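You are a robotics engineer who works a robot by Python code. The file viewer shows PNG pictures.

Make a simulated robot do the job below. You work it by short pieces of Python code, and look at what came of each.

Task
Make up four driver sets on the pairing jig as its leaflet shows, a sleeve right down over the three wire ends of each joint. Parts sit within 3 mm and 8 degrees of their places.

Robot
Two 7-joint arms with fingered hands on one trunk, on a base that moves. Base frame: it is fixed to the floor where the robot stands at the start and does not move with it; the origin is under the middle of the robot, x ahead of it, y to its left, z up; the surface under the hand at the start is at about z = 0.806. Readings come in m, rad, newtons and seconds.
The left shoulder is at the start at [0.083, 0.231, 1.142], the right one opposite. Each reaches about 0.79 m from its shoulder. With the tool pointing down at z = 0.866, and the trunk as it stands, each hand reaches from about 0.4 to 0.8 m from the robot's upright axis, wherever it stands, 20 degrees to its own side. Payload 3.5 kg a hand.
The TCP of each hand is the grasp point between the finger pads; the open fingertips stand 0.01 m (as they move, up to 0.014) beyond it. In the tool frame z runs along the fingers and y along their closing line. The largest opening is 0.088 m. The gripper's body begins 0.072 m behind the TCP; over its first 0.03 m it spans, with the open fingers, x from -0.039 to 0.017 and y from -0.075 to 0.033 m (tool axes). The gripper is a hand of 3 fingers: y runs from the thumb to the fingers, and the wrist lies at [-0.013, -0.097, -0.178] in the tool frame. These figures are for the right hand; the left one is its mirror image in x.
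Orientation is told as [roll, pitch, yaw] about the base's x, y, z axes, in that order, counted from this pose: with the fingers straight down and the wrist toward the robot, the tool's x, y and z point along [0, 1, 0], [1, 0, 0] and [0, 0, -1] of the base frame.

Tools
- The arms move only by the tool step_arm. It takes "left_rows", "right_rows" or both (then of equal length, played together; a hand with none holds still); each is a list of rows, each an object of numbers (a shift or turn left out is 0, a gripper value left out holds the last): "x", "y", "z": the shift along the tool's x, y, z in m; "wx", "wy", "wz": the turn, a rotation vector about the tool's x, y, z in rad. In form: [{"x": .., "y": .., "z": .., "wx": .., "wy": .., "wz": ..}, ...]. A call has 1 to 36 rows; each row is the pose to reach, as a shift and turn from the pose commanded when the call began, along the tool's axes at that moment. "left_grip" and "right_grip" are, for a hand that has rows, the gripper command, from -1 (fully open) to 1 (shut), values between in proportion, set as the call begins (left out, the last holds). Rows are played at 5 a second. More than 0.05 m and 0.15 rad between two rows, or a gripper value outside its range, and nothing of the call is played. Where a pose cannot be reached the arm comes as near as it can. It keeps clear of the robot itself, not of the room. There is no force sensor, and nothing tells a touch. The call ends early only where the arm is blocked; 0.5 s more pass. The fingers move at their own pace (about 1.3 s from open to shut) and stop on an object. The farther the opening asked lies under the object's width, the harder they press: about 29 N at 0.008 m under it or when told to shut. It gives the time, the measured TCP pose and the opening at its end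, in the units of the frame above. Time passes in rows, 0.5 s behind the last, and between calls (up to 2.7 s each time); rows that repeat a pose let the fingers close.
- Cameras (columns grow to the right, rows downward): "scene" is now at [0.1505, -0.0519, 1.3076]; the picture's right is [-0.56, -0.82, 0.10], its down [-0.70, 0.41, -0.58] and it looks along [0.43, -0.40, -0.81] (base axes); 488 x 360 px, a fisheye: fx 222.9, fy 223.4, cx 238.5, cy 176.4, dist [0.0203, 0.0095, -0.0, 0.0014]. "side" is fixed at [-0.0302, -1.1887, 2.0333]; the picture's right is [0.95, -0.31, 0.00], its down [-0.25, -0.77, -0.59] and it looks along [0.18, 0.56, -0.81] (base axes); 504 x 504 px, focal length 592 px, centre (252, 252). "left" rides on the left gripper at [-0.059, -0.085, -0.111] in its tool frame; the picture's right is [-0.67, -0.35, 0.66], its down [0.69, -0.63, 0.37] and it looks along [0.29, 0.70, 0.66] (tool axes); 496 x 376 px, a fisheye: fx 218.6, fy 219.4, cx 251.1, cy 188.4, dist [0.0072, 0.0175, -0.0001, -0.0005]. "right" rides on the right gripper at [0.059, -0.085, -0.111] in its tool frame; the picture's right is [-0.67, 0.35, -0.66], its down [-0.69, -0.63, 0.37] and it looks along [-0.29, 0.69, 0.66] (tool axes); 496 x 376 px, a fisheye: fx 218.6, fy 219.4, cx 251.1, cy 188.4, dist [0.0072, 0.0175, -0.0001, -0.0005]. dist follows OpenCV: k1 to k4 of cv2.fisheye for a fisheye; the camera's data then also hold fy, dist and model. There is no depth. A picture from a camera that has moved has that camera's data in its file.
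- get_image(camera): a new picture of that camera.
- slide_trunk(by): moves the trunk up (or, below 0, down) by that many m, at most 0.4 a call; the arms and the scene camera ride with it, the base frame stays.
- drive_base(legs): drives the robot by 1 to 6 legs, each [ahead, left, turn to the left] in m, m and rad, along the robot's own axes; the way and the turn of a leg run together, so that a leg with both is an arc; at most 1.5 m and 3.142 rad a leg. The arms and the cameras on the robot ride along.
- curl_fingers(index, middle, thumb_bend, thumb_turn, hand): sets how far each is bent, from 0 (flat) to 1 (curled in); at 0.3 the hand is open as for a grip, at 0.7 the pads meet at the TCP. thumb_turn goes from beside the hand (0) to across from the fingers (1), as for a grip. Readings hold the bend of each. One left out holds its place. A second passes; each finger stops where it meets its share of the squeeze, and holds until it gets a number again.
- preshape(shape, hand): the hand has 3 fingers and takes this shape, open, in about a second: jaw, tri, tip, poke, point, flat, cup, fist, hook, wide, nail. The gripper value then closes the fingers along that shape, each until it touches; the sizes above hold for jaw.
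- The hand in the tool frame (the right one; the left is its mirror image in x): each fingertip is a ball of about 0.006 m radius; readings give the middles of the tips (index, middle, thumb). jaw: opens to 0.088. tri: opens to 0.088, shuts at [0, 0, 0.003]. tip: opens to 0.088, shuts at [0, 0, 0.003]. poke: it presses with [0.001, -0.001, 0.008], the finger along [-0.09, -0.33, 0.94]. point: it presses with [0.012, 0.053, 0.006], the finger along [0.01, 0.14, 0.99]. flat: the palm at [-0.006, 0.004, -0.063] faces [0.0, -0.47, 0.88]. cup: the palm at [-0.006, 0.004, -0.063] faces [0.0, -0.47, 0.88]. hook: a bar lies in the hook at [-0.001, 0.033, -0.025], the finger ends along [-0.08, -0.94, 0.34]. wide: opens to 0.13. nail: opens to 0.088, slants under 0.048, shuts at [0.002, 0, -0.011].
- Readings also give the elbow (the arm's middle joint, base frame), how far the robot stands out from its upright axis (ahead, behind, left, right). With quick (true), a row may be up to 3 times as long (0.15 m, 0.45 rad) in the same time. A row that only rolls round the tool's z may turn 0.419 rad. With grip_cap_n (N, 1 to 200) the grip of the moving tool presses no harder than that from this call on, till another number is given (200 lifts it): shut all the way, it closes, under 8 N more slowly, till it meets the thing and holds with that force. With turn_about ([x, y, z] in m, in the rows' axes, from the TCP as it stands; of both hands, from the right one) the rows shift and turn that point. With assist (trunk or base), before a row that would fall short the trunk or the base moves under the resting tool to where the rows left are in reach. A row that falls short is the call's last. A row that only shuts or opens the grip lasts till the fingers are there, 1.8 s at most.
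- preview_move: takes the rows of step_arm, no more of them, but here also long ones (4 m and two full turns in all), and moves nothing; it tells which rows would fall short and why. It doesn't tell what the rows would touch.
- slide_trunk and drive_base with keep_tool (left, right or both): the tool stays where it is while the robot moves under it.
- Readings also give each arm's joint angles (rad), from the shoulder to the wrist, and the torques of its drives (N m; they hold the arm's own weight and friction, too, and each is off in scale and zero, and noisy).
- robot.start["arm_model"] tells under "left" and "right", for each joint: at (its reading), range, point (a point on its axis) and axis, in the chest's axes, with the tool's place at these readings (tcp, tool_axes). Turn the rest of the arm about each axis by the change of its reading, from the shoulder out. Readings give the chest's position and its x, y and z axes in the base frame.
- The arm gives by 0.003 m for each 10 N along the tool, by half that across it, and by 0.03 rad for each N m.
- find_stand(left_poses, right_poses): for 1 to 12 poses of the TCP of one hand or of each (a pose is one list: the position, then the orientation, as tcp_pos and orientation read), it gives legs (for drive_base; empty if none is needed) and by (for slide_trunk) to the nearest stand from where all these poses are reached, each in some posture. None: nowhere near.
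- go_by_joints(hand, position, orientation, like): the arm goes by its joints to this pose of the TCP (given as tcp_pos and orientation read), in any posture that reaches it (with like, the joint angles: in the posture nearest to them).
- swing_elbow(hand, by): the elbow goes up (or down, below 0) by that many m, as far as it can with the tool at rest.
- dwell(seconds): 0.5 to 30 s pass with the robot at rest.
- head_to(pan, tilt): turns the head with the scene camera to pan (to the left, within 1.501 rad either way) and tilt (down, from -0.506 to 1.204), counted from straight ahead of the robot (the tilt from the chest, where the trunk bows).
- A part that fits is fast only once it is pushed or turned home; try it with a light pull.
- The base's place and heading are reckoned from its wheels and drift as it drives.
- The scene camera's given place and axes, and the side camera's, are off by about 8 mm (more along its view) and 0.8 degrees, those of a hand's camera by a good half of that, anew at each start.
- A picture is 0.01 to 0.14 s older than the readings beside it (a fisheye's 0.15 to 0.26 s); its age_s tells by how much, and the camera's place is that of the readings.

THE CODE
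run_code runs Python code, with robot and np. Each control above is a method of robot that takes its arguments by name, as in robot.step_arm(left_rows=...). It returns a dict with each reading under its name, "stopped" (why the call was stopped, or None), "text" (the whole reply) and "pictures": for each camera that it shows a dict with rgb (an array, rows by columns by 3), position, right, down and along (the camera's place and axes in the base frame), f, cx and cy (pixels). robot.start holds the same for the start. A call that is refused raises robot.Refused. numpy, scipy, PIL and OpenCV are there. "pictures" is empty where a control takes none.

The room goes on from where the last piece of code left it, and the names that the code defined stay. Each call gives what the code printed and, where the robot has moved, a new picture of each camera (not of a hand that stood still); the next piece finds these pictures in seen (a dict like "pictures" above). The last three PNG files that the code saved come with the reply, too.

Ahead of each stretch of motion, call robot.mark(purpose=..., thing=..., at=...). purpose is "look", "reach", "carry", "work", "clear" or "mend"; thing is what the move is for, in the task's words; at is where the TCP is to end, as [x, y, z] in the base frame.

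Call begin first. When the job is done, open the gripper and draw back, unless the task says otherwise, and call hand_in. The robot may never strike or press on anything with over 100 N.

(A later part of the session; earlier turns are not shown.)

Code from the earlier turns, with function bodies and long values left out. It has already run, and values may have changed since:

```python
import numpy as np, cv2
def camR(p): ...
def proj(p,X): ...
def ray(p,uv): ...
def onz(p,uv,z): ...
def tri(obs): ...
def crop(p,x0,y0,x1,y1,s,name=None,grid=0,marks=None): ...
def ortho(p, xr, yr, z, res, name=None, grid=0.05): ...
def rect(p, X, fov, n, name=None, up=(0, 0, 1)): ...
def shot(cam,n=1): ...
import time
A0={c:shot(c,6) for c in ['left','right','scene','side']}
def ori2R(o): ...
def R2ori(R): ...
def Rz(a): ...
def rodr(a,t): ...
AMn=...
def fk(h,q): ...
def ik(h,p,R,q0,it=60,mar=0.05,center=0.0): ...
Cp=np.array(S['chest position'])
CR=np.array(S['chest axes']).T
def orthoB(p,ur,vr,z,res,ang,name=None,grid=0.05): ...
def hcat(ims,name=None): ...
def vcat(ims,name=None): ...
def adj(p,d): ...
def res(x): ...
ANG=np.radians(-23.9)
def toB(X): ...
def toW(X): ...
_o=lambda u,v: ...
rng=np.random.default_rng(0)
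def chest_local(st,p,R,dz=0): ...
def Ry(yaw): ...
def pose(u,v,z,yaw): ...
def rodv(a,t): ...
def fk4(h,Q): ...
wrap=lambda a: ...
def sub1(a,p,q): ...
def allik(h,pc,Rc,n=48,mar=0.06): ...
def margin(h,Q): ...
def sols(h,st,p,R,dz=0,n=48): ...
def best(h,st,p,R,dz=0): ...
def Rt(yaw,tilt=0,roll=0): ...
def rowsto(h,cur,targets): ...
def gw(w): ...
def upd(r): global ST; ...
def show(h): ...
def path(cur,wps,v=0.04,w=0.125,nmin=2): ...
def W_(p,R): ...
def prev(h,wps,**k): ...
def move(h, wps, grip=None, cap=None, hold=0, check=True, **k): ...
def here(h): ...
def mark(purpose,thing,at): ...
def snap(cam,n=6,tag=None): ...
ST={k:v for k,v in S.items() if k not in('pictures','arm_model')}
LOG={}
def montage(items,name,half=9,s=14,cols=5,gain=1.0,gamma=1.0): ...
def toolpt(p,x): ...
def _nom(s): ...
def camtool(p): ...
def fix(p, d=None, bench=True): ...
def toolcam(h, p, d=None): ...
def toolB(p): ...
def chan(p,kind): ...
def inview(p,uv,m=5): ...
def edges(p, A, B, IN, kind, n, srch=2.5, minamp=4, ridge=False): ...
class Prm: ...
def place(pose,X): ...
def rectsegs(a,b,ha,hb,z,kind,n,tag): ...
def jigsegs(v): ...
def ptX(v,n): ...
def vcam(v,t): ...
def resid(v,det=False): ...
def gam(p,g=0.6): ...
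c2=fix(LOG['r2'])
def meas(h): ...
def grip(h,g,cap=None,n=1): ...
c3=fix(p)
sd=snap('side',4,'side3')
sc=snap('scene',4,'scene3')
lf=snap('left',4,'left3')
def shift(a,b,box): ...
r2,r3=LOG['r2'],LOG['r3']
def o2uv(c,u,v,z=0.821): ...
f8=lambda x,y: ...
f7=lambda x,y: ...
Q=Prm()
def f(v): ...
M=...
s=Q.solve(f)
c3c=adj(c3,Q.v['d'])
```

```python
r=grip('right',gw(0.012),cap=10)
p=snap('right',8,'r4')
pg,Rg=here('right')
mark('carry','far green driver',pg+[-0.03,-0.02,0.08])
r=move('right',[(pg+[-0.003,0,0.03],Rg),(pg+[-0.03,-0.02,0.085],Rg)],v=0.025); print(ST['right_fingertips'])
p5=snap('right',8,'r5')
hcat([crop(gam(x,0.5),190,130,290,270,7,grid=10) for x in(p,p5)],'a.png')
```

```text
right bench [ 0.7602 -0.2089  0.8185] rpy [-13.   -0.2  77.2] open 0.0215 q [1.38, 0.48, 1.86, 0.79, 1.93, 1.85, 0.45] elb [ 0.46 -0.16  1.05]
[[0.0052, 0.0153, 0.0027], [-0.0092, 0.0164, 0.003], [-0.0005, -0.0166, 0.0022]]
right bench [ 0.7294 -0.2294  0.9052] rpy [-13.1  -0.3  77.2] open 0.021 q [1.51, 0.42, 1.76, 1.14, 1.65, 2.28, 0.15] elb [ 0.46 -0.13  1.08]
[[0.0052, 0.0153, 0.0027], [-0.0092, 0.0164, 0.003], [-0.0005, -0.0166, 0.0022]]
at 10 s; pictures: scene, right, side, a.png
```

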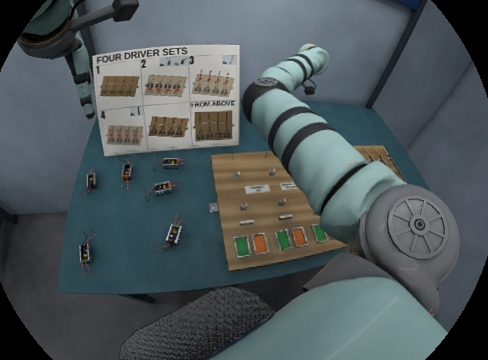

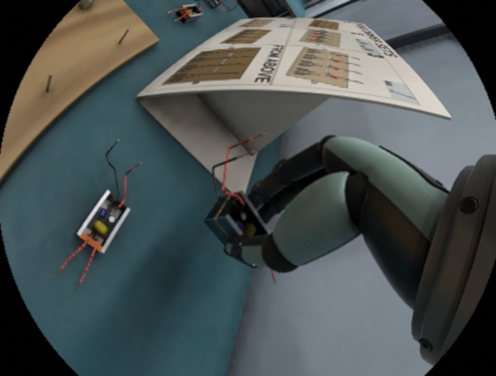

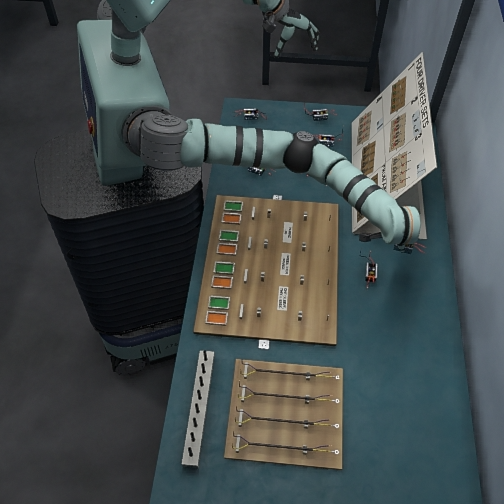

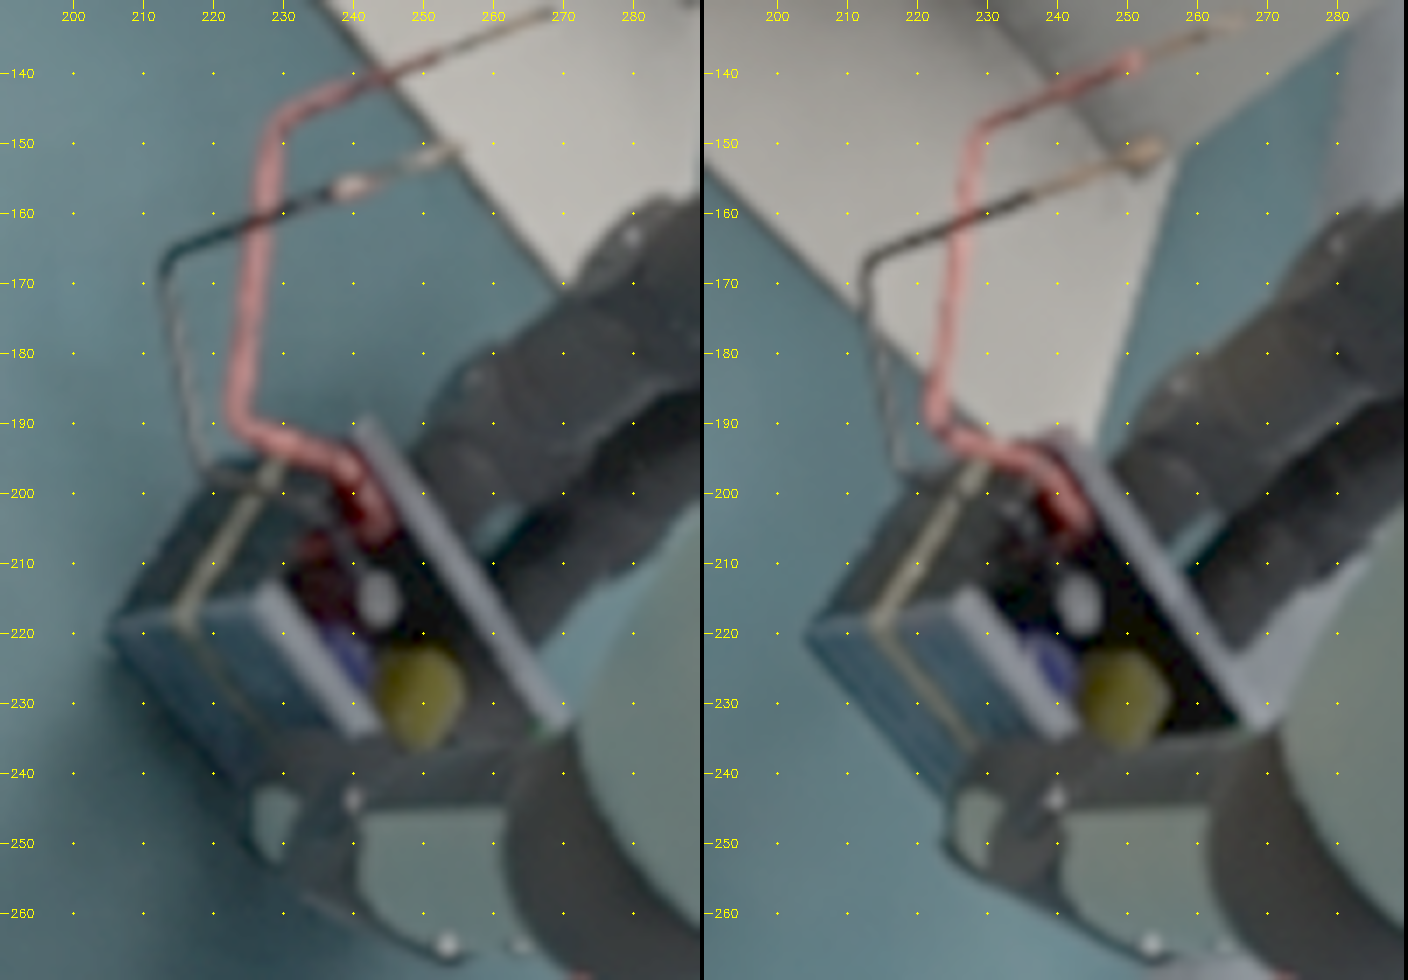

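```python
st1=(-0.06,-0.08,0)
def linkpts(h,q,st):
    p,R,pts,_=fk(h,q); Rb=Rz(np.radians(st[2])); f=lambda x:Rb@(CR@x+Cp)+[st[0],st[1],0]
    return f(p),Rb@CR@R,f(pts[3]),f(pts[5])
def jpath(h,q0,q1,st,n=8):
    for t in np.linspace(0,1,n+1):
        p,R,e,w=linkpts(h,np.array(q0)*(1-t)+np.array(q1)*t,st); print('  tcp',p.round(2),'z_tool',R[:,2].round(2),'y',R[:,1].round(2),'elb',e.round(2),'wr',w.round(2))
for z,u in((0.87,0.32),(0.828,0.3)):
    pc,Rc=chest_local(st1,[u,-0.38,z],Rt(-90,-13)); Q_,E=allik('right',pc,Rc,24); E=E@CR.T+Cp
    for q,e in zip(Q_,E):
        if margin('right',q)>0.15 and e[2]>0.95: print(z,q.round(2),e.round(2),round(margin('right',q),2))
jpath('right',ST['right_joint angles'],[1.8,1.2,-2.1,2.1,-2.3,1.9,-1.0],st1)
```

```text
0.87 [ 1.4   1.2  -1.42  2.12  2.48 -2.62 -2.47] [ 0.29 -0.45  1.13] 0.24
0.87 [ 1.57  1.21 -1.63  2.13  2.34 -2.36 -2.64] [ 0.3  -0.44  1.16] 0.36
0.87 [ 1.75  1.18 -1.85  2.12  2.26 -2.15 -2.77] [ 0.31 -0.43  1.19] 0.23
0.87 [ 1.57  1.21 -1.63  2.13 -2.56  2.36 -1.27] [ 0.3  -0.44  1.16] 0.3
0.87 [ 1.75  1.18 -1.85  2.12 -2.37  2.15 -1.12] [ 0.31 -0.43  1.19] 0.39
0.87 [ 1.92  1.13 -2.07  2.12 -2.2   1.94 -1.  ] [ 0.31 -0.41  1.22] 0.39
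0.87 [ 2.09  1.05 -2.29  2.11 -2.02  1.72 -0.91] [ 0.32 -0.38  1.25] 0.28
0.828 [ 1.27  1.17 -1.42  2.15  2.33 -2.55 -2.46] [ 0.29 -0.46  1.1 ] 0.31
0.828 [ 1.45  1.17 -1.63  2.15  2.21 -2.31 -2.61] [ 0.3  -0.45  1.13] 0.36
0.828 [ 1.63  1.15 -1.85  2.15  2.13 -2.09 -2.72] [ 0.31 -0.43  1.16] 0.28
0.828 [ 1.8   1.1  -2.07  2.14  2.08 -1.88 -2.82] [ 0.32 -0.41  1.19] 0.19
0.828 [ 1.45  1.17 -1.63  2.15 -2.63  2.31 -1.16] [ 0.3  -0.45  1.13] 0.24
0.828 [ 1.63  1.15 -1.85  2.15 -2.44  2.09 -1.01] [ 0.31 -0.43  1.16] 0.37
0.828 [ 1.8   1.1  -2.07  2.14 -2.26  1.88 -0.88] [ 0.32 -0.41  1.19] 0.37
0.828 [ 1.97  1.01 -2.29  2.14 -2.08  1.66 -0.77] [ 0.33 -0.38  1.22] 0.28
  tcp [ 0.51 -0.58  0.91] z_tool [ 0.19 -0.13 -0.97] y [0.6  0.8  0.01] elb [ 0.31 -0.38  1.08] wr [ 0.43 -0.65  1.08]
  tcp [ 0.39 -0.72  1.06] z_tool [-0.25 -0.74 -0.62] y [ 0.49  0.46 -0.74] elb [ 0.31 -0.4   1.11] wr [ 0.4  -0.64  1.25]
  tcp [ 0.26 -0.7   1.29] z_tool [-0.65 -0.76  0.04] y [ 0.14 -0.18 -0.97] elb [ 0.31 -0.42  1.14] wr [ 0.37 -0.56  1.38]
  tcp [ 0.16 -0.52  1.45] z_tool [-0.86 -0.21  0.47] y [-0.3  -0.54 -0.79] elb [ 0.3  -0.43  1.16] wr [ 0.35 -0.44  1.44]
  tcp [ 0.16 -0.28  1.44] z_tool [-0.79  0.45  0.4 ] y [-0.6  -0.53 -0.59] elb [ 0.3  -0.44  1.18] wr [ 0.35 -0.32  1.43]
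  tcp [ 0.22 -0.13  1.28] z_tool [-0.56  0.82 -0.03] y [-0.66 -0.48 -0.58] elb [ 0.29 -0.45  1.19] wr [ 0.37 -0.23  1.35]
  tcp [ 0.29 -0.13  1.08] z_tool [-0.34  0.77 -0.54] y [-0.54 -0.63 -0.56] elb [ 0.28 -0.47  1.19] wr [ 0.39 -0.21  1.24]
  tcp [ 0.33 -0.26  0.92] z_tool [-0.22  0.42 -0.88] y [-0.33 -0.88 -0.34] elb [ 0.26 -0.49  1.19] wr [ 0.39 -0.24  1.11]
  tcp [ 0.31 -0.42  0.83] z_tool [-0.24 -0.01 -0.97] y [-0.03 -1.    0.02] elb [ 0.24 -0.51  1.2 ] wr [ 0.34 -0.32  1.01]
at 10 s; pictures: none, as the robot has not moved
```

```python
def legto(u,v,hd):
    x,y,th=ST['robot x, y, heading']; tgt=toW([u,v,0])[:2]; dth=np.radians(hd)+ANG-th
    d=(Rz(-th)[:2,:2])@(tgt-[x,y])
    A=np.eye(2) if abs(dth)<1e-6 else np.array([[np.sin(dth),-(1-np.cos(dth))],[1-np.cos(dth),np.sin(dth)]])/dth
    l=np.linalg.solve(A,d); return [float(l[0]),float(l[1]),float(dth)]
leg=legto(*st1); print(leg)
mark('carry','far green driver',[0.51,-0.58,0.905])
r=upd(robot.drive_base(legs=[leg])); print(r['text'][:200]); print(ST['robot x, y, heading'],ST['stands out']); show('right'); show('left')
def stance():
    x,y,th=ST['robot x, y, heading']; b=toB([x,y,0]); return (b[0],b[1],np.degrees(th-ANG))
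print(stance())
p0,R_=here('right')
def turnpath(p0,p1,y0,y1,n,tilt=0,lift=0.0,tilt1=None):
    tilt1=tilt if tilt1 is None else tilt1
    return [(np.array(p0)*(1-t)+np.array(p1)*t+[0,0,lift*np.sin(np.pi*t)],Rt(y0+(y1-y0)*t,tilt+(tilt1-tilt)*t)) for t in np.linspace(0,1,n+1)[1:]]
prev('right',turnpath(p0,[0.31,-0.38,0.89],53,-90,6,-13,0.03))
prev('right',turnpath(p0,[0.31,-0.38,0.89],53,270,8,-13,0.03))
prev('right',turnpath(p0,[0.31,-0.08,0.89],53,-90,6,-13,0.03))
```

```text
[-0.0754808349551105, -0.0669993518609299, -0.41413369122664473]
t: 12.5
left_tcp_pos: [0.329, -0.2613, 1.1344]
left_orientation: [0.004, 0.002, -0.41]
left_opening: 0.0877
left_shape: jaw
left_bend: [0.3, 0.3, 0.3, 0.97]
left_fingertips: [[-0.0056, 0.0492, 0.0015]
[-0.0835, -0.0481, -0.413] [0.612, 0.257, 0.32, 0.627]
right bench [ 0.5175 -0.5815  0.9039] rpy [-12.9  -0.3  53.7] open 0.0208 q [1.51, 0.42, 1.76, 1.14, 1.65, 2.27, 0.16] elb [ 0.32 -0.38  1.08]
left bench [ 0.4062 -0.1059  1.1347] rpy [0.1 0.1 0.4] open 0.0877 q [2.15, 0.7, -1.26, 1.79, 2.08, -1.99, 2.22] elb [0.29 0.19 1.28]
(np.float64(-0.056852894937949636), np.float64(-0.0778049377428866), np.float64(0.2368430610970006))
22 rows: right hand would fall short: row 19, 20, 21, 22 (row 19: the arm would meet the robot's body; short by 0.007 m and 0.07 rad; the last pose is in reach with the trunk moved by -0.05 m; with assist the robot looks for a place from which the rows are in reach)
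32 rows: right hand would fall short: row 23, 24, 25, 26, 27, 28, 29, 30, 31, 32 (row 23: the arm would meet the robot's body; short by 0.011 m and 0.122 rad; the last pose is in reach with the trunk moved by -0.05 m; with assist the robot looks for a place from which the rows are in reach)
22 rows: right hand would fall short: row 13, 14, 15, 16, 17, 18, 19, 20, 21, 22 (row 13: the arm would meet the robot's body; short by 0.008 m and 0.035 rad; the last pose is in reach with the trunk moved by 0.05 m; with assist the robot looks for a place from which the rows are in reach)
at 13 s; pictures: scene, right, left, side
```

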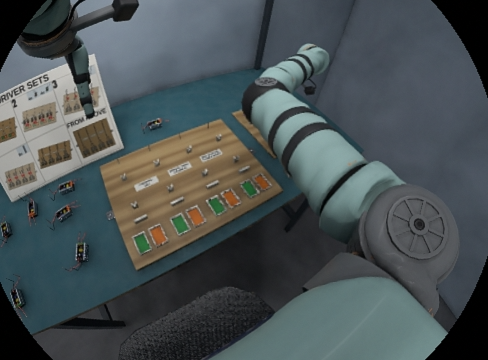

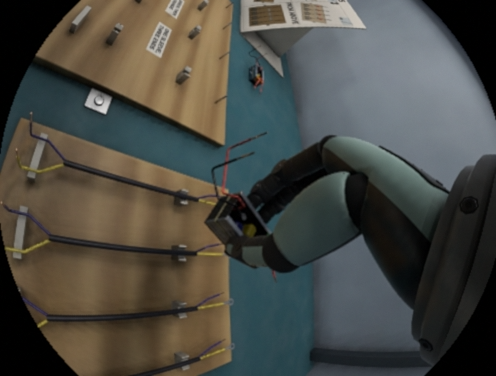

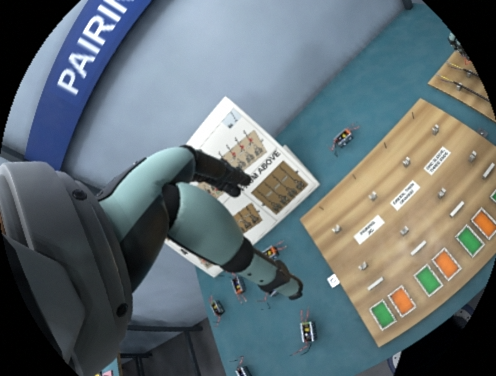

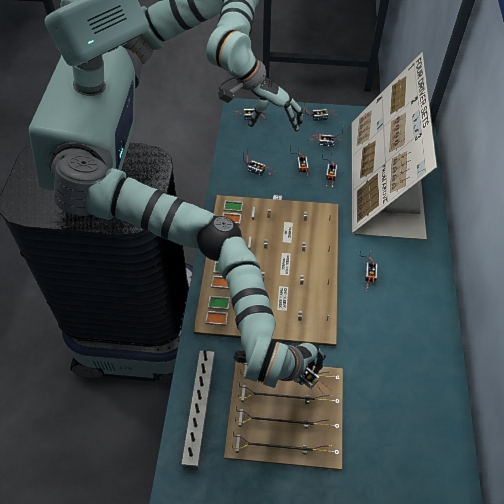

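```python
for c in['right','left','scene']: snap(c,8,'b_'+c)
st1=stance()
def jdev(h,q0,q1,st,n=12):
    L=[linkpts(h,np.array(q0)*(1-t)+np.array(q1)*t,st) for t in np.linspace(0,1,n+1)]
    P_=np.array([l[0] for l in L]); a,b=P_[0],P_[-1]; e=(b-a)/max(np.linalg.norm(b-a),1e-6); s=np.clip((P_-a)@e,0,np.linalg.norm(b-a))
    return np.linalg.norm(P_-a-np.outer(s,e),axis=1).max(),P_[:,2].min(),min(l[2][2] for l in L),np.degrees(max(np.arccos(-l[1][2,2]) for l in L))
q0=np.array(ST['right_joint angles']); qf=np.array([1.75,1.18,-1.85,2.12,-2.37,2.15,-1.12]); out=[]
for u in(0.42,0.5,0.56):
  for v in(-0.55,-0.48,-0.4):
    for y in(40,10,-20,-50):
      for z in (0.93,):
        Q_,E=sols('right',st1,[u,v,z],Rt(y,-13),n=24)
        for q in Q_:
            if q[5]>0 and q[2]<-0.6 and margin('right',q)>0.25:
                d=jdev('right',q0,q,st1,6); d2=jdev('right',q,qf,st1,6); out.append((max(d[0],d2[0]),u,v,z,y,q.round(2),np.round(d,2),np.round(d2,2)))
out.sort(key=lambda x:x[0])
for o in out[:10]: print(o)
```

```text
(np.float64(0.5802981383037155), 0.56, -0.55, 0.93, 40, array([ 1.04,  1.34, -0.76,  1.16, -1.68,  1.13,  2.01]), array([  0.58,   0.91,   1.08, 131.57]), array([ 0.08,  0.87,  1.1 , 37.18]))
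(np.float64(0.5803827448296042), 0.42, -0.4, 0.93, 10, array([ 0.89,  1.56, -0.76,  2.24, -2.6 ,  1.38, -2.69]), array([  0.58,   0.91,   1.08, 127.36]), array([ 0.04,  0.86,  1.13, 21.67]))
(np.float64(0.5907379478356181), 0.56, -0.4, 0.93, 40, array([ 1.07,  1.22, -0.76,  1.54, -2.09,  1.15,  2.58]), array([  0.59,   0.91,   1.08, 110.83]), array([ 0.05,  0.87,  1.09, 45.1 ]))
(np.float64(0.5910044950882315), 0.42, -0.55, 0.93, -20, array([ 0.78,  1.75, -0.76,  2.01, -2.53,  1.33, -2.47]), array([  0.59,   0.91,   1.08, 137.1 ]), array([ 0.04,  0.85,  1.14, 20.27]))
(np.float64(0.5920167052103958), 0.5, -0.55, 0.93, 40, array([ 0.86,  1.57, -0.76,  1.47, -1.52,  0.96,  2.15]), array([  0.59,   0.91,   1.08, 124.15]), array([ 0.06,  0.85,  1.13, 33.55]))
(np.float64(0.5932153735689918), 0.56, -0.48, 0.93, 40, array([ 1.04,  1.32, -0.76,  1.38, -1.85,  1.09,  2.31]), array([  0.59,   0.91,   1.08, 120.92]), array([ 0.06,  0.87,  1.1 , 40.58]))
(np.float64(0.5949351737744749), 0.42, -0.4, 0.93, 10, array([ 1.07,  1.61, -0.98,  2.25, -2.57,  1.3 , -2.61]), array([  0.59,   0.91,   1.08, 127.11]), array([ 0.03,  0.86,  1.15, 20.34]))
(np.float64(0.5954747357581779), 0.42, -0.48, 0.93, 40, array([ 0.71,  1.84, -0.76,  1.98, -1.59,  0.66,  2.63]), array([  0.6 ,   0.91,   1.08, 106.47]), array([ 0.05,  0.85,  1.15, 36.06]))
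(np.float64(0.598558060113934), 0.5, -0.48, 0.93, 40, array([ 0.9 ,  1.53, -0.76,  1.67, -1.76,  0.95,  2.48]), array([  0.6 ,   0.91,   1.08, 112.6 ]), array([ 0.05,  0.86,  1.13, 38.45]))
(np.float64(0.6016158285564587), 0.42, -0.55, 0.93, 40, array([ 0.61,  1.9 , -0.76,  1.78, -1.17,  0.65,  2.15]), array([  0.6 ,   0.91,   1.07, 121.13]), array([ 0.05,  0.84,  1.15, 28.34]))
at 13 s; pictures: none, as the robot has not moved
```

```python
p0,R_=here('right'); pc,Rc=chest_local(st1,p0,R_); Q_,E=allik('right',pc,Rc,20,mar=0.0); E=E@CR.T+Cp
for q,e in sorted(zip(Q_.tolist(),E.tolist()),key=lambda x:(x[0][5]>0,x[0][2])): print(np.round(q,2),np.round(e,2))
for z,u in((0.87,0.32),(0.828,0.3)):
    pc,Rc=chest_local(st1,[u,-0.38,z],Rt(-90,-13)); Q_,E=allik('right',pc,Rc,24,mar=0.0); E=E@CR.T+Cp
    for q,e in zip(Q_,E):
        if q[2]>-1.2: print(z,q.round(2),e.round(2),round(margin('right',q),2))
```

```text
[ 1.93  1.35 -2.57  1.09 -2.71 -0.91 -1.68] [ 0.26 -0.46  1.22]
[ 1.33  1.5  -1.49  1.11  2.78 -1.   -1.2 ] [ 0.22 -0.5   1.15]
[ 1.17  1.48 -1.22  1.11  2.64 -1.06 -1.1 ] [ 0.22 -0.51  1.14]
[ 1.02  1.44 -0.95  1.1   2.5  -1.14 -1.01] [ 0.21 -0.51  1.12]
[ 0.89  1.38 -0.68  1.09  2.36 -1.24 -0.92] [ 0.21 -0.51  1.09]
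[ 0.79  1.28 -0.41  1.09  2.21 -1.38 -0.83] [ 0.21 -0.5   1.07]
[ 0.74  1.16 -0.14  1.08  2.04 -1.55 -0.75] [ 0.22 -0.49  1.04]
[ 0.74  1.    0.14  1.08  1.87 -1.77 -0.68] [ 0.23 -0.47  1.01]
[ 0.79  0.83  0.41  1.09  1.7  -2.01 -0.63] [ 0.25 -0.44  0.98]
[ 0.89  0.67  0.68  1.09  1.51 -2.24 -0.62] [ 0.28 -0.41  0.97]
[ 1.02  0.55  0.95  1.1   1.28 -2.41 -0.67] [ 0.31 -0.37  0.98]
[ 1.17  0.46  1.22  1.11  0.98 -2.48 -0.82] [ 0.34 -0.34  1.  ]
[ 1.33  0.42  1.49  1.11  0.59 -2.42 -1.06] [ 0.36 -0.32  1.03]
[ 1.5   0.43  1.76  1.11  0.15 -2.26 -1.34] [ 0.37 -0.31  1.07]
[ 1.66  0.49  2.03  1.1  -0.28 -2.04 -1.6 ] [ 0.38 -0.31  1.12]
[ 1.81  0.59  2.3   1.1  -0.7  -1.8  -1.8 ] [ 0.37 -0.32  1.16]
[ 1.93  0.73  2.57  1.09 -1.11 -1.55 -1.94] [ 0.36 -0.35  1.2 ]
[ 1.93  1.35 -2.57  1.09 -0.05  0.91  0.98] [ 0.26 -0.46  1.22]
[ 1.81  1.42 -2.3   1.1  -0.31  0.91  1.13] [ 0.25 -0.48  1.2 ]
[ 1.66  1.47 -2.03  1.1  -0.53  0.92  1.24] [ 0.24 -0.49  1.19]
[ 1.5   1.49 -1.76  1.11 -0.72  0.96  1.33] [ 0.23 -0.5   1.17]
[ 1.33  1.5  -1.49  1.11 -0.9   1.    1.41] [ 0.22 -0.5   1.15]
[ 1.17  1.48 -1.22  1.11 -1.07  1.06  1.46] [ 0.22 -0.51  1.14]
[ 1.02  1.44 -0.95  1.1  -1.26  1.14  1.51] [ 0.21 -0.51  1.12]
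[ 0.89  1.38 -0.68  1.09 -1.47  1.24  1.53] [ 0.21 -0.51  1.09]
[ 0.79  1.28 -0.41  1.09 -1.72  1.38  1.53] [ 0.21 -0.5   1.07]
[ 0.74  1.16 -0.14  1.08 -2.01  1.55  1.48] [ 0.22 -0.49  1.04]
[ 0.74  1.    0.14  1.08 -2.37  1.77  1.37] [ 0.23 -0.47  1.01]
[ 0.79  0.83  0.41  1.09 -2.78  2.01  1.18] [ 0.25 -0.44  0.98]
[1.02 0.55 0.95 1.1  2.59 2.41 0.63] [ 0.31 -0.37  0.98]
[1.17 0.46 1.22 1.11 2.18 2.48 0.38] [ 0.34 -0.34  1.  ]
[1.33 0.42 1.49 1.11 1.88 2.42 0.23] [ 0.36 -0.32  1.03]
[1.5  0.43 1.76 1.11 1.66 2.26 0.17] [ 0.37 -0.31  1.07]
[1.66 0.49 2.03 1.1  1.49 2.04 0.17] [ 0.38 -0.31  1.12]
[1.81 0.59 2.3  1.1  1.32 1.8  0.21] [ 0.37 -0.32  1.16]
[1.93 0.73 2.57 1.09 1.13 1.55 0.29] [ 0.36 -0.35  1.2 ]
0.87 [ 0.62 -0.36  0.33  2.11 -0.13 -2.82  1.83] [ 0.2  -0.12  0.87] 0.04
0.87 [ 0.62 -0.36  0.33  2.11  0.49  2.82  2.46] [ 0.2  -0.12  0.87] 0.04
at 13 s; pictures: none, as the robot has not moved
```

```python
qf=np.array([1.57,1.21,-1.63,2.13,2.34,-2.36,-2.64]); out=[]
print(np.round(jdev('right',q0,qf,st1),2)); jpath('right',q0,qf,st1)
for u in(0.36,0.44,0.52):
  for v in(-0.55,-0.45,-0.38):
    for y in(30,0,-30,-60,-90):
      for z in (0.9,0.97):
        Q_,E=sols('right',st1,[u,v,z],Rt(y,-13),n=16)
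        for q in Q_:
            if q[5]<0 and q[4]>0 and q[6]<0 and q[2]<-0.2 and margin('right',q)>0.2:
                d=jdev('right',q0,q,st1,6); out.append((round(d[0],3),u,v,z,y,q.round(2),np.round(d,2)))
out.sort(key=lambda x:x[0])
for o in out[:10]: print(o)
```

```text
[  0.73   0.87   1.08 149.03]
  tcp [ 0.52 -0.58  0.91] z_tool [ 0.19 -0.13 -0.97] y [0.59 0.8  0.01] elb [ 0.32 -0.38  1.08] wr [ 0.43 -0.64  1.08]
  tcp [ 0.47 -0.77  1.08] z_tool [ 0.25 -0.92 -0.31] y [ 0.39  0.39 -0.84] elb [ 0.31 -0.4   1.1 ] wr [ 0.4  -0.65  1.22]
  tcp [ 0.41 -0.79  1.37] z_tool [ 0.31 -0.75  0.58] y [-0.01 -0.61 -0.79] elb [ 0.31 -0.42  1.12] wr [ 0.37 -0.59  1.34]
  tcp [ 0.38 -0.59  1.59] z_tool [ 0.48 -0.09  0.88] y [-0.48 -0.86  0.17] elb [ 0.3  -0.44  1.14] wr [ 0.35 -0.49  1.41]
  tcp [ 0.4 -0.3  1.6] z_tool [0.67 0.38 0.64] y [-0.7   0.01  0.72] elb [ 0.3  -0.45  1.15] wr [ 0.35 -0.38  1.42]
  tcp [ 0.44 -0.11  1.42] z_tool [0.75 0.59 0.29] y [-0.64  0.76  0.11] elb [ 0.29 -0.46  1.16] wr [ 0.37 -0.29  1.37]
  tcp [ 0.46 -0.09  1.16] z_tool [ 0.68  0.71 -0.18] y [-0.58  0.37 -0.73] elb [ 0.28 -0.48  1.16] wr [ 0.39 -0.24  1.27]
  tcp [ 0.41 -0.2   0.96] z_tool [ 0.35  0.55 -0.76] y [-0.48 -0.59 -0.65] elb [ 0.26 -0.5   1.16] wr [ 0.38 -0.24  1.16]
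  tcp [ 0.32 -0.38  0.87] z_tool [-0.22  0.   -0.98] y [ 0. -1. -0.] elb [ 0.24 -0.52  1.16] wr [ 0.35 -0.28  1.05]
(np.float64(0.562), 0.52, -0.55, 0.97, 30, array([ 0.84,  1.46, -0.5 ,  1.45,  1.89, -1.19, -0.11]), array([  0.56,   0.91,   1.07, 157.83]))
(np.float64(0.568), 0.52, -0.55, 0.9, 30, array([ 0.72,  1.38, -0.5 ,  1.43,  1.78, -1.05, -0.17]), array([  0.57,   0.9 ,   1.06, 152.32]))
(np.float64(0.592), 0.52, -0.55, 0.97, 30, array([ 1.03,  1.57, -0.84,  1.46,  1.99, -1.03, -0.17]), array([  0.59,   0.91,   1.08, 161.05]))
(np.float64(0.603), 0.44, -0.55, 0.97, 30, array([ 0.52,  1.86, -0.5 ,  1.77,  2.06, -0.8 , -0.2 ]), array([  0.6 ,   0.91,   1.07, 165.54]))
(np.float64(0.603), 0.52, -0.55, 0.9, 30, array([ 0.9 ,  1.49, -0.84,  1.44,  1.88, -0.87, -0.22]), array([  0.6 ,   0.9 ,   1.08, 155.99]))
(np.float64(0.622), 0.52, -0.55, 0.97, 30, array([ 1.27,  1.62, -1.17,  1.47,  2.06, -0.91, -0.23]), array([  0.62,   0.91,   1.08, 163.25]))
(np.float64(0.624), 0.44, -0.55, 0.97, 30, array([ 0.83,  1.89, -0.84,  1.79,  2.07, -0.76, -0.22]), array([  0.62,   0.91,   1.08, 168.95]))
(np.float64(0.628), 0.44, -0.55, 0.9, 30, array([ 0.42,  1.73, -0.5 ,  1.76,  1.85, -0.7 , -0.17]), array([  0.63,   0.9 ,   1.06, 161.53]))
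(np.float64(0.629), 0.36, -0.55, 0.97, 30, array([ 0.54,  2.26, -0.84,  2.04,  2.51, -0.39, -0.72]), array([  0.63,   0.91,   1.08, 164.32]))
(np.float64(0.635), 0.52, -0.55, 0.9, 30, array([ 1.12,  1.55, -1.17,  1.45,  1.97, -0.74, -0.29]), array([  0.64,   0.9 ,   1.08, 158.64]))
at 13 s; pictures: none, as the robot has not moved
```

```python
from scipy.optimize import minimize
def endq(h,st,p,R,like):
    Q_,E=sols(h,st,p,R); return Q_[np.argmin(np.abs(Q_-like).sum(1))]
res_=[]
for nm,like in(('A',[1.75,1.18,-1.85,2.12,-2.37,2.15,-1.12]),('B',[1.57,1.21,-1.63,2.13,2.34,-2.36,-2.64])):
    qf=endq('right',st1,[0.32,-0.38,0.90],Rt(-90,-13),np.array(like))
    def cost(qm):
        c=0;L=0
        for a,b in((q0,qm),(qm,qf)):
            d=jdev('right',a,b,st1,6); c=max(c,d[0]); L+=5*max(0,0.895-d[1])+5*max(0,0.96-d[2])
        p,R,e,w=linkpts('right',qm,st1)
        return c+L+0.15*(np.linalg.norm(p-p0)+np.linalg.norm(p-[0.32,-0.38,0.9]))+3*max(0,p[0]-0.68)+3*max(0,p[1]+0.35)+max(0,0.45-abs(qm[5]))+max(0,0.2-margin('right',qm))
    for k in range(3):
        x=(q0+qf)/2+rng.normal(0,0.3,7); x[0]=0.7
        s=minimize(cost,x,method='Nelder-Mead',options=dict(maxfev=900,adaptive=True)); res_.append((s.fun,nm,s.x,qf))
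        print(nm,round(s.fun,3),s.x.round(2),np.round(jdev('right',q0,s.x,st1),2),np.round(jdev('right',s.x,qf,st1),2),linkpts('right',s.x,st1)[0].round(2))
res_.sort(key=lambda x:x[0]); _,nm,qm,qf=res_[0]; print(nm); jpath('right',q0,qm,st1,5); jpath('right',qm,qf,st1,5)
```

```text
code25:7: RuntimeWarning: invalid value encountered in arccos
  return np.linalg.norm(P_-a-np.outer(s,e),axis=1).max(),P_[:,2].min(),min(l[2][2] for l in L),np.degrees(max(np.arccos(-l[1][2,2]) for l in L))
A 0.24 [ 0.47  1.18  0.11  0.24 -0.88  2.66  0.04] [1.4000e-01 8.9000e-01 1.0100e+00 1.6909e+02] [ 0.14  0.9   1.02 98.51] [ 0.33 -0.72  1.04]
A 0.326 [ 1.08  0.24 -0.06  2.31 -0.62  2.66 -0.07] [ 0.2   0.91  0.96 92.94] [ 0.19  0.9   0.96 83.38] [ 0.12 -0.35  1.17]
A 0.257 [ 0.27  1.06 -0.01  0.86 -0.07  2.53 -0.37] [1.6000e-01 8.9000e-01 9.7000e-01 1.7302e+02] [  0.16   0.89   0.97 140.28] [ 0.32 -0.68  1.08]
B 0.34 [ 1.05  0.74 -0.4   0.23  0.7   0.85  0.26] [  0.24   0.91   1.01 126.81] [ 0.24  0.89  1.01 80.34] [ 0.68 -0.65  0.96]
B 0.367 [ 1.49  1.24 -1.17  0.54  0.86  0.48 -2.18] [  0.21   0.91   1.08 146.15] [  0.21   0.89   1.16 146.15] [ 0.66 -0.7   1.28]
B 0.274 [ 0.7   1.55  0.09  0.27  2.66 -1.31  1.22] [1.3000e-01 9.1000e-01 1.0600e+00 1.4843e+02] [  0.13   0.9    1.13 100.36] [ 0.41 -0.87  1.16]
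A
  tcp [ 0.52 -0.58  0.91] z_tool [ 0.19 -0.13 -0.97] y [0.59 0.8  0.01] elb [ 0.32 -0.38  1.08] wr [ 0.43 -0.64  1.08]
  tcp [ 0.37 -0.7   0.9 ] z_tool [-0.47 -0.51 -0.72] y [ 0.36  0.64 -0.68] elb [ 0.29 -0.44  1.04] wr [ 0.43 -0.68  1.09]
  tcp [ 0.25 -0.78  1.  ] z_tool [-0.81 -0.58  0.08] y [-0.26  0.23 -0.94] elb [ 0.25 -0.49  1.02] wr [ 0.42 -0.71  1.07]
  tcp [ 0.23 -0.78  1.12] z_tool [-0.46 -0.25  0.85] y [-0.86 -0.1  -0.49] elb [ 0.21 -0.53  1.01] wr [ 0.4  -0.74  1.02]
  tcp [ 0.3  -0.74  1.15] z_tool [0.34 0.25 0.91] y [-0.92 -0.09  0.37] elb [ 0.16 -0.56  1.01] wr [ 0.33 -0.79  0.96]
  tcp [ 0.33 -0.72  1.04] z_tool [0.84 0.52 0.15] y [-0.29  0.19  0.94] elb [ 0.11 -0.59  1.02] wr [ 0.22 -0.84  0.93]
  tcp [ 0.33 -0.72  1.04] z_tool [0.84 0.52 0.15] y [-0.29  0.19  0.94] elb [ 0.11 -0.59  1.02] wr [ 0.22 -0.84  0.93]
  tcp [ 0.44 -0.55  1.03] z_tool [ 0.56  0.8  -0.22] y [-0.47  0.52  0.72] elb [ 0.16 -0.57  1.04] wr [ 0.39 -0.74  1.01]
  tcp [ 0.44 -0.41  0.99] z_tool [ 0.25  0.79 -0.55] y [-0.84  0.46  0.28] elb [ 0.2  -0.56  1.07] wr [ 0.49 -0.59  1.07]
  tcp [ 0.41 -0.35  0.94] z_tool [ 0.02  0.6  -0.8 ] y [-0.99 -0.09 -0.1 ] elb [ 0.23 -0.54  1.12] wr [ 0.5  -0.44  1.1 ]
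  tcp [ 0.36 -0.35  0.91] z_tool [-0.13  0.32 -0.94] y [-0.66 -0.74 -0.16] elb [ 0.24 -0.52  1.16] wr [ 0.44 -0.33  1.1 ]
  tcp [ 0.32 -0.38  0.9 ] z_tool [-0.22 -0.   -0.97] y [ 0. -1. -0.] elb [ 0.24 -0.51  1.21] wr [ 0.35 -0.28  1.08]
at 13 s; pictures: none, as the robot has not moved
```

```python
def fkv(h,Q,st):
    m=AMn[h]; n=len(Q); R=np.tile(np.eye(3),(n,1,1)); t=np.zeros((n,3)); pts=[]
    for i in range(7):
        pts.append(R@m['pt'][i]+t); Ri=rodv(m['ax'][i],Q[:,i]-m['at'][i]); t=t+np.einsum('nij,nj->ni',R,m['pt'][i]-Ri@m['pt'][i]); R=R@Ri
    Rb=Rz(np.radians(st[2])); f=lambda x:(x@CR.T+Cp)@Rb.T+[st[0],st[1],0]
    return f(R@m['tcp']+t),Rb@CR@R@m['R'],f(pts[3]),f(pts[5])
def jdev(h,q0,q1,st,n=12):
    t=np.linspace(0,1,n+1)[:,None]; P_,R,E,Wr=fkv(h,np.array(q0)*(1-t)+np.array(q1)*t,st)
    a,b=P_[0],P_[-1]; e=(b-a)/max(np.linalg.norm(b-a),1e-6); s=np.clip((P_-a)@e,0,np.linalg.norm(b-a))
    return np.linalg.norm(P_-a-np.outer(s,e),axis=1).max(),P_[:,2].min(),E[:,2].min(),np.degrees(np.arccos(np.clip(-R[:,2,2],-1,1)).max()),P_[:,0].max(),np.linalg.norm(np.diff(P_,axis=0),axis=1).sum()
res_=[]; t=time.time()
for nm,like in(('A',[1.75,1.18,-1.85,2.12,-2.37,2.15,-1.12]),('B',[1.57,1.21,-1.63,2.13,2.34,-2.36,-2.64])):
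    qf=endq('right',st1,[0.32,-0.38,0.90],Rt(-90,-13),np.array(like))
    def cost(qm):
        D=np.array([jdev('right',a,b,st1,10) for a,b in((q0,qm),(qm,qf))]); p=fkv('right',qm[None],st1)[0][0]
        return 3*max(0,D[:,0].max()-0.15)+8*np.maximum(0,0.895-D[:,1]).sum()+5*np.maximum(0,0.96-D[:,2]).sum()+D[:,3].max()/150+3*max(0,D[:,4].max()-0.72)+0.3*D[:,5].sum()+3*max(0,p[1]+0.35)+max(0,0.35-abs(qm[5]))+max(0,0.4-qm[3])+max(0,0.2-margin('right',qm))
    for k in range(8):
        x=np.array([1.1,0.9,0,0.5,0,0,0])+rng.normal(0,1,7)*[.1,.1,.8,.1,1.3,.7,1.3]
        s=minimize(cost,x,method='Nelder-Mead',options=dict(maxfev=1500,adaptive=True)); res_.append((s.fun,nm,s.x,qf))
res_.sort(key=lambda x:x[0])
for f_,nm,qm,qf in res_[:6]: print(nm,round(f_,2),qm.round(2),np.round(jdev('right',q0,qm,st1),2).tolist(),np.round(jdev('right',qm,qf,st1),2).tolist())
_,nm,qm,qf=res_[0]; jpath('right',q0,qm,st1,5); jpath('right',qm,qf,st1,5); print(time.time()-t)
```

```text
B 1.19 [ 0.74  1.43 -0.3   0.4   2.66 -0.84 -2.8 ] [0.16, 0.91, 1.06, 88.78, 0.55, 0.66] [0.2, 0.9, 1.1, 85.32, 0.58, 0.77]
B 1.25 [ 0.73  0.88  0.35  0.41  2.63 -1.45 -2.71] [0.24, 0.9, 0.98, 89.14, 0.63, 0.65] [0.24, 0.9, 0.98, 89.38, 0.61, 0.67]
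B 1.32 [ 0.54  1.65 -0.2   0.47  2.66 -0.71 -0.1 ] [0.14, 0.91, 1.06, 127.19, 0.52, 0.78] [0.15, 0.89, 1.13, 53.97, 0.51, 0.71]
B 1.34 [ 0.99  1.16 -0.47  0.43  2.66 -0.43 -1.16] [0.22, 0.91, 1.07, 106.26, 0.66, 0.71] [0.22, 0.9, 1.07, 45.32, 0.66, 0.72]
B 1.4 [ 1.5   0.79 -0.14  0.71  0.27 -1.87 -2.43] [0.21, 0.91, 1.08, 102.32, 0.72, 1.09] [0.21, 0.9, 1.13, 89.86, 0.66, 0.73]
B 1.44 [ 1.17  1.08 -0.83  0.4   0.97  0.43 -1.46] [0.23, 0.91, 1.08, 104.85, 0.67, 0.82] [0.22, 0.89, 1.08, 104.85, 0.72, 0.77]
  tcp [ 0.52 -0.58  0.91] z_tool [ 0.19 -0.13 -0.97] y [0.59 0.8  0.01] elb [ 0.32 -0.38  1.08] wr [ 0.43 -0.64  1.08]
  tcp [ 0.49 -0.8   0.99] z_tool [ 0.43 -0.82 -0.37] y [ 0.01  0.42 -0.91] elb [ 0.29 -0.45  1.07] wr [ 0.42 -0.69  1.15]
  tcp [ 0.5  -0.89  1.13] z_tool [ 0.76 -0.65 -0.01] y [-0.55 -0.64 -0.53] elb [ 0.26 -0.5   1.06] wr [ 0.42 -0.71  1.18]
  tcp [ 0.54 -0.89  1.18] z_tool [ 0.79 -0.55 -0.28] y [-0.23 -0.68  0.7 ] elb [ 0.22 -0.54  1.07] wr [ 0.41 -0.73  1.16]
  tcp [ 0.54 -0.89  1.13] z_tool [ 0.57 -0.77 -0.3 ] y [0.64 0.19 0.74] elb [ 0.17 -0.57  1.08] wr [ 0.37 -0.78  1.12]
  tcp [ 0.47 -0.91  1.04] z_tool [ 0.65 -0.76 -0.08] y [ 0.69  0.63 -0.34] elb [ 0.13 -0.6   1.1 ] wr [ 0.29 -0.84  1.1 ]
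  tcp [ 0.47 -0.91  1.04] z_tool [ 0.65 -0.76 -0.08] y [ 0.69  0.63 -0.34] elb [ 0.13 -0.6   1.1 ] wr [ 0.29 -0.84  1.1 ]
  tcp [ 0.58 -0.7   1.02] z_tool [ 0.96 -0.21 -0.19] y [ 0.06  0.81 -0.58] elb [ 0.16 -0.59  1.11] wr [ 0.4  -0.74  1.12]
  tcp [ 0.57 -0.51  0.97] z_tool [ 0.84  0.32 -0.43] y [-0.53  0.48 -0.7 ] elb [ 0.18 -0.57  1.12] wr [ 0.47 -0.6   1.12]
  tcp [ 0.49 -0.39  0.92] z_tool [ 0.44  0.55 -0.71] y [-0.77 -0.17 -0.61] elb [ 0.21 -0.56  1.13] wr [ 0.48 -0.47  1.11]
  tcp [ 0.39 -0.36  0.9 ] z_tool [ 0.    0.4  -0.92] y [-0.54 -0.77 -0.34] elb [ 0.22 -0.54  1.15] wr [ 0.43 -0.35  1.1 ]
  tcp [ 0.32 -0.38  0.9 ] z_tool [-0.22 -0.   -0.97] y [ 0. -1. -0.] elb [ 0.24 -0.53  1.18] wr [ 0.35 -0.28  1.08]
13.02853775024414
at 13 s; pictures: none, as the robot has not moved
```

```python
def prevq(h,wps):
    T=path(meas(h),[W_(*x) for x in wps]); n=len(T); T=T[::-1][::int(np.ceil(len(T)/36))][::-1]
    t=robot.preview_move(**{h+'_rows':rowsto(h,meas(h),T)})['text'].split('\n')[0]; return n,len(T),t
t=time.time()
for (u,v,y) in[(0.62,-0.55,-25),(0.68,-0.45,-15),(0.55,-0.68,-40),(0.45,-0.75,-55),(0.55,-0.5,-25)]:
    for roll in(0,-20,-35):
        z=0.92-roll*0.002; ex=-roll*0.002*np.array([np.cos(np.radians(y)),np.sin(np.radians(y))])
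        via=np.array([u+ex[0],v+ex[1],z])
        n,m,tx=prevq('right',[((p0+via)/2,Rt((54+y)/2,-8,roll/2)),(via,Rt(y,-5,roll)),((via+[0.32,-0.38,0.9])/2,Rt((y-90)/2,-9,roll/2)),([0.32,-0.38,0.9],Rt(-90,-13))])
        print(u,v,y,roll,n,m,tx[:150].replace('right hand would fall short',''))
print(time.time()-t)
```

```text
0.62 -0.55 -25 0 23 23 : row 20, 21, 22, 23 (row 20: the arm would meet the robot's body; short by 0.036 m and 0.122 rad; another posture of the a
0.62 -0.55 -25 -20 24 24 : row 17, 22, 23, 24 (row 17: the arm would meet the robot's body; short by 0.009 m and 0.017 rad; another posture of the a
0.62 -0.55 -25 -35 26 26 : row 17, 18, 19, 20, 21, 22, 23, 24, 25, 26 (row 17: the arm would meet the robot's body; short by 0.023 m and 0.052 rad; 
0.68 -0.45 -15 0 22 22 : row 19, 20, 21, 22 (row 19: the arm would meet the robot's body; short by 0.004 m and 0.017 rad; another posture of the a
0.68 -0.45 -15 -20 23 23 : row 15, 21, 22, 23 (row 15: the arm would meet the robot's body; short by 0.008 m and 0.017 rad; another posture of the a
0.68 -0.45 -15 -35 24 24 : row 14, 15, 16, 17, 18, 19, 20, 21, 22, 23, 24 (row 14: the arm would meet the robot's body; short by 0.009 m and 0.035 r
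0.55 -0.68 -40 0 27 27 : row 24, 25, 26, 27 (row 24: the arm would meet the robot's body; short by 0.023 m and 0.052 rad; another posture of the a
0.55 -0.68 -40 -20 28 28 : row 22, 26, 27, 28 (row 22: the arm would meet the robot's body; short by 0.029 m and 0.07 rad; another posture of the ar
0.55 -0.68 -40 -35 29 29 : row 21, 22, 23, 24, 25, 26, 27, 28, 29 (row 21: the arm would meet the robot's body; short by 0.009 m and 0.017 rad; anot
0.45 -0.75 -55 0 29 29 : row 25, 27, 28, 29 (row 25: the arm would meet the robot's body; short by 0.011 m and 0.017 rad; another posture of the a
0.45 -0.75 -55 -20 30 30 : row 24, 28, 29, 30 (row 24: the arm would meet the robot's body; short by 0.015 m and 0.035 rad; another posture of the a
0.45 -0.75 -55 -35 32 32 : row 25, 26, 27, 28, 29, 30, 31, 32 (row 25: the arm would meet the robot's body; short by 0.033 m and 0.07 rad; another p
0.55 -0.5 -25 0 22 22 : row 19, 20, 21, 22 (row 19: the arm would meet the robot's body; short by 0.019 m and 0.087 rad; another posture of the a
0.55 -0.5 -25 -20 23 23 : row 15, 21, 22, 23 (row 15: the arm would meet the robot's body; short by 0.01 m and 0.035 rad; another posture of the ar
0.55 -0.5 -25 -35 24 24 : row 15, 22, 23, 24 (row 15: the arm would meet the robot's body; short by 0.033 m and 0.105 rad; another posture of the a
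6.601366281509399
at 13 s; pictures: scene, side
```

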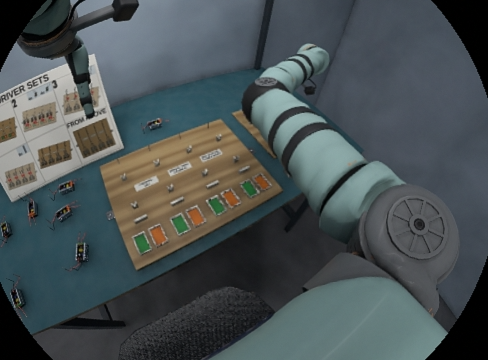

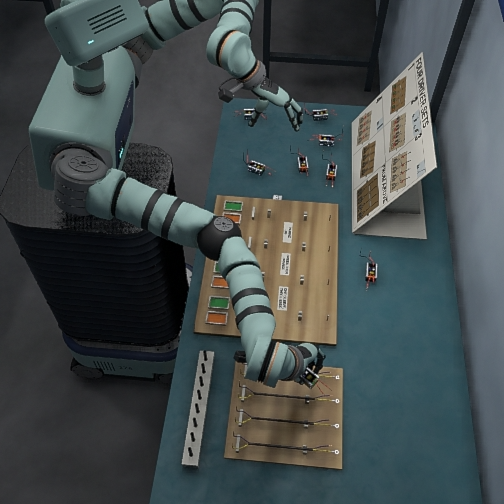

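```python
out=[]; t=time.time()
ends=[]
for u,v in[(0.55,-0.42),(0.6,-0.4),(0.64,-0.42),(0.6,-0.5),(0.55,-0.6),(0.66,-0.35)]:
    for y in(-10,-30,-50,-70):
        Q_,E=sols('right',st1,[u,v,0.93],Rt(y,-8),n=20)
        ends+=[((u,v,y),q) for q in Q_ if q[5]<0 and q[4]>0 and q[6]<1.2 and -1.6<q[2]<-0.1 and margin('right',q)>0.2]
print(len(ends))
for u,v in[(0.6,-0.58),(0.64,-0.5),(0.67,-0.45),(0.56,-0.68)]:
    for y in(20,0,-20,-40):
        Q_,E=sols('right',st1,[u,v,0.95],Rt(y,-8),n=20)
        Q_=[q for q in Q_ if q[5]>0 and 1.6<q[2]<2.0]
        if not Q_: continue
        qa=Q_[0]
        for k,q in ends:
            d=jdev('right',qa,q,st1,6); out.append((round(d[0]+d[3]/400,3),(u,v,y),qa.round(2).tolist(),k,q.round(2).tolist(),np.round(d,2).tolist()))
out.sort(key=lambda x:x[0])
for o in out[:8]: print(o)
print(time.time()-t)
```

```text
34
(np.float64(0.716), (0.56, -0.68, 20), [1.51, 0.82, 1.71, 0.45, 1.93, 1.6, 1.26], (0.66, -0.35, -10), [1.21, 0.43, -0.13, 1.01, 0.7, -1.73, 0.84], [0.35, 0.93, 1.01, 146.31, 0.74, 1.14])
(np.float64(0.726), (0.56, -0.68, 20), [1.51, 0.82, 1.71, 0.45, 1.93, 1.6, 1.26], (0.64, -0.42, -30), [1.18, 0.52, -0.13, 1.03, 0.68, -1.88, 1.17], [0.35, 0.93, 1.01, 148.54, 0.73, 1.14])
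(np.float64(0.737), (0.56, -0.68, 20), [1.51, 0.82, 1.71, 0.45, 1.93, 1.6, 1.26], (0.64, -0.42, -10), [1.11, 0.59, -0.13, 1.12, 0.85, -1.73, 0.79], [0.36, 0.93, 1.0, 149.28, 0.71, 1.17])
(np.float64(0.758), (0.67, -0.45, -20), [1.73, 0.12, 1.71, 0.8, 1.45, 1.13, 2.55], (0.64, -0.42, -30), [1.18, 0.52, -0.13, 1.03, 0.68, -1.88, 1.17], [0.37, 0.93, 1.01, 154.8, 0.75, 1.02])
(np.float64(0.761), (0.67, -0.45, 20), [1.69, 0.28, 1.71, 0.72, 1.83, 1.4, 1.61], (0.66, -0.35, -10), [1.21, 0.43, -0.13, 1.01, 0.7, -1.73, 0.84], [0.38, 0.93, 1.01, 154.01, 0.74, 1.09])
(np.float64(0.761), (0.67, -0.45, -20), [1.73, 0.12, 1.71, 0.8, 1.45, 1.13, 2.55], (0.66, -0.35, -10), [1.21, 0.43, -0.13, 1.01, 0.7, -1.73, 0.84], [0.37, 0.93, 1.01, 155.35, 0.75, 1.02])
(np.float64(0.764), (0.64, -0.5, -40), [1.72, 0.14, 1.71, 0.86, 1.23, 1.16, 2.88], (0.64, -0.42, -30), [1.18, 0.52, -0.13, 1.03, 0.68, -1.88, 1.17], [0.38, 0.93, 1.01, 154.63, 0.75, 1.02])
(np.float64(0.767), (0.56, -0.68, 20), [1.51, 0.82, 1.71, 0.45, 1.93, 1.6, 1.26], (0.6, -0.5, -30), [1.02, 0.73, -0.13, 1.22, 0.88, -1.9, 1.14], [0.38, 0.93, 1.0, 153.42, 0.68, 1.19])
0.415632963180542
at 13 s; pictures: none, as the robot has not moved
```

```python
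pe=np.array([0.31,-0.38,0.905]); qf=endq('right',st1,pe,Rt(-90,-13),np.array([1.57,1.21,-1.63,2.13,2.34,-2.36,-2.64]))
def cost(qm):
    D=np.array([jdev('right',a,b,st1,12) for a,b in((q0,qm),(qm,qf))]); p=fkv('right',qm[None],st1)[0][0]
    return 6*max(0,D[:,0].max()-0.16)+10*np.maximum(0,0.90-D[:,1]).sum()+5*np.maximum(0,0.98-D[:,2]).sum()+D[:,3].max()/150+3*max(0,D[:,4].max()-0.68)+0.3*D[:,5].sum()+3*max(0,p[1]+0.35)+max(0,0.6-abs(qm[5]))+3*max(0,0.42-qm[3])+3*max(0,0.25-margin('right',qm))
s=minimize(cost,res_[0][2],method='Nelder-Mead',options=dict(maxfev=4000,adaptive=True)); qm=s.x
print(qm.round(2),qf.round(2),np.round(jdev('right',q0,qm,st1),2),np.round(jdev('right',qm,qf,st1),2))
def goj(h,p,R,like):
    pw,Rw=W_(p,R); r=upd(robot.go_by_joints(hand=h,position=[float(x) for x in pw],orientation=[float(x) for x in R2ori(Rw)],like=[float(x) for x in like])); show(h); return r
pm,Rm,_,_=linkpts('right',qm,st1); print(pm,np.degrees(R2ori(Rz(ANG)@Rm)))
mark('carry','far green driver',pe)
try:
    r=goj('right',pm,Rm,qm); print(r['text'][:150])
except robot.Refused as e: print('refused',e)
```

```text
[ 0.54  1.64 -0.15  0.53  2.61 -1.14 -2.75] [ 1.67  1.28 -1.65  2.21  2.46 -2.4  -2.6 ] [ 0.16  0.91  1.06 94.92  0.52  0.79] [ 0.16  0.9   1.13 85.05  0.51  0.7 ]
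[ 0.41248633 -0.90623508  1.10529926] [-83.7212339   37.93933814  30.55539263]
refused it found no way there; nothing moved
at 13 s; pictures: scene, side
```

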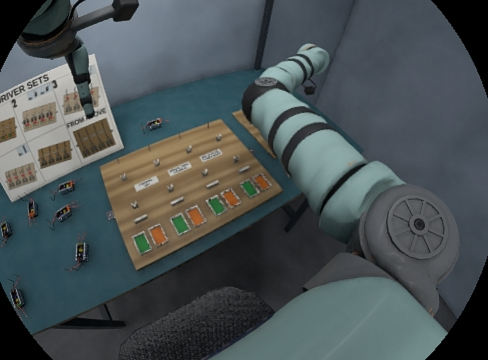

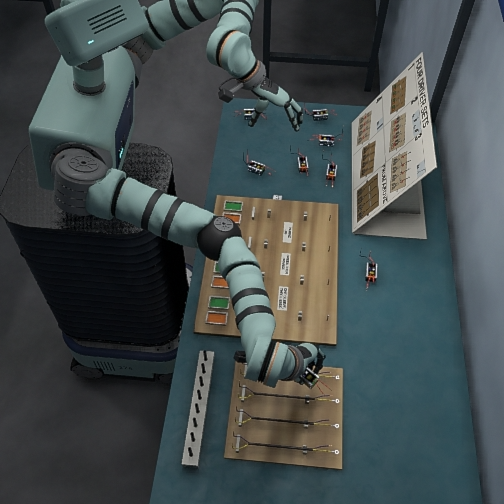

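```python
p0,R_=here('right')
r=move('right',[(p0+[0,0,0.055],R_)])
q0=np.array(ST['right_joint angles']); pe=np.array([0.32,-0.38,0.95]); done=False
for like in([1.67,1.28,-1.65,2.21,2.46,-2.4,-2.6],[1.75,1.18,-1.85,2.12,-2.37,2.15,-1.12]):
    qf=endq('right',st1,pe,Rt(-90,-13),np.array(like))
    try:
        r=goj('right',pe,Rt(-90,-13),qf); print(r['text'][:100]); done=True; break
    except robot.Refused as e: print('refused',qf.round(2),e)
```

```text
right bench [ 0.5189 -0.5824  0.9561] rpy [-12.9  -0.1  53.8] open 0.0208 q [1.6, 0.45, 1.7, 1.15, 1.51, 2.4, 0.11] elb [ 0.32 -0.38  1.11]
refused [ 1.8   1.31 -1.65  2.19  2.63 -2.5  -2.59] it found no way there; nothing moved
refused [ 1.98  1.29 -1.87  2.19 -2.3   2.3  -1.29] it found no way there; nothing moved
at 14 s; pictures: scene, right, side
```

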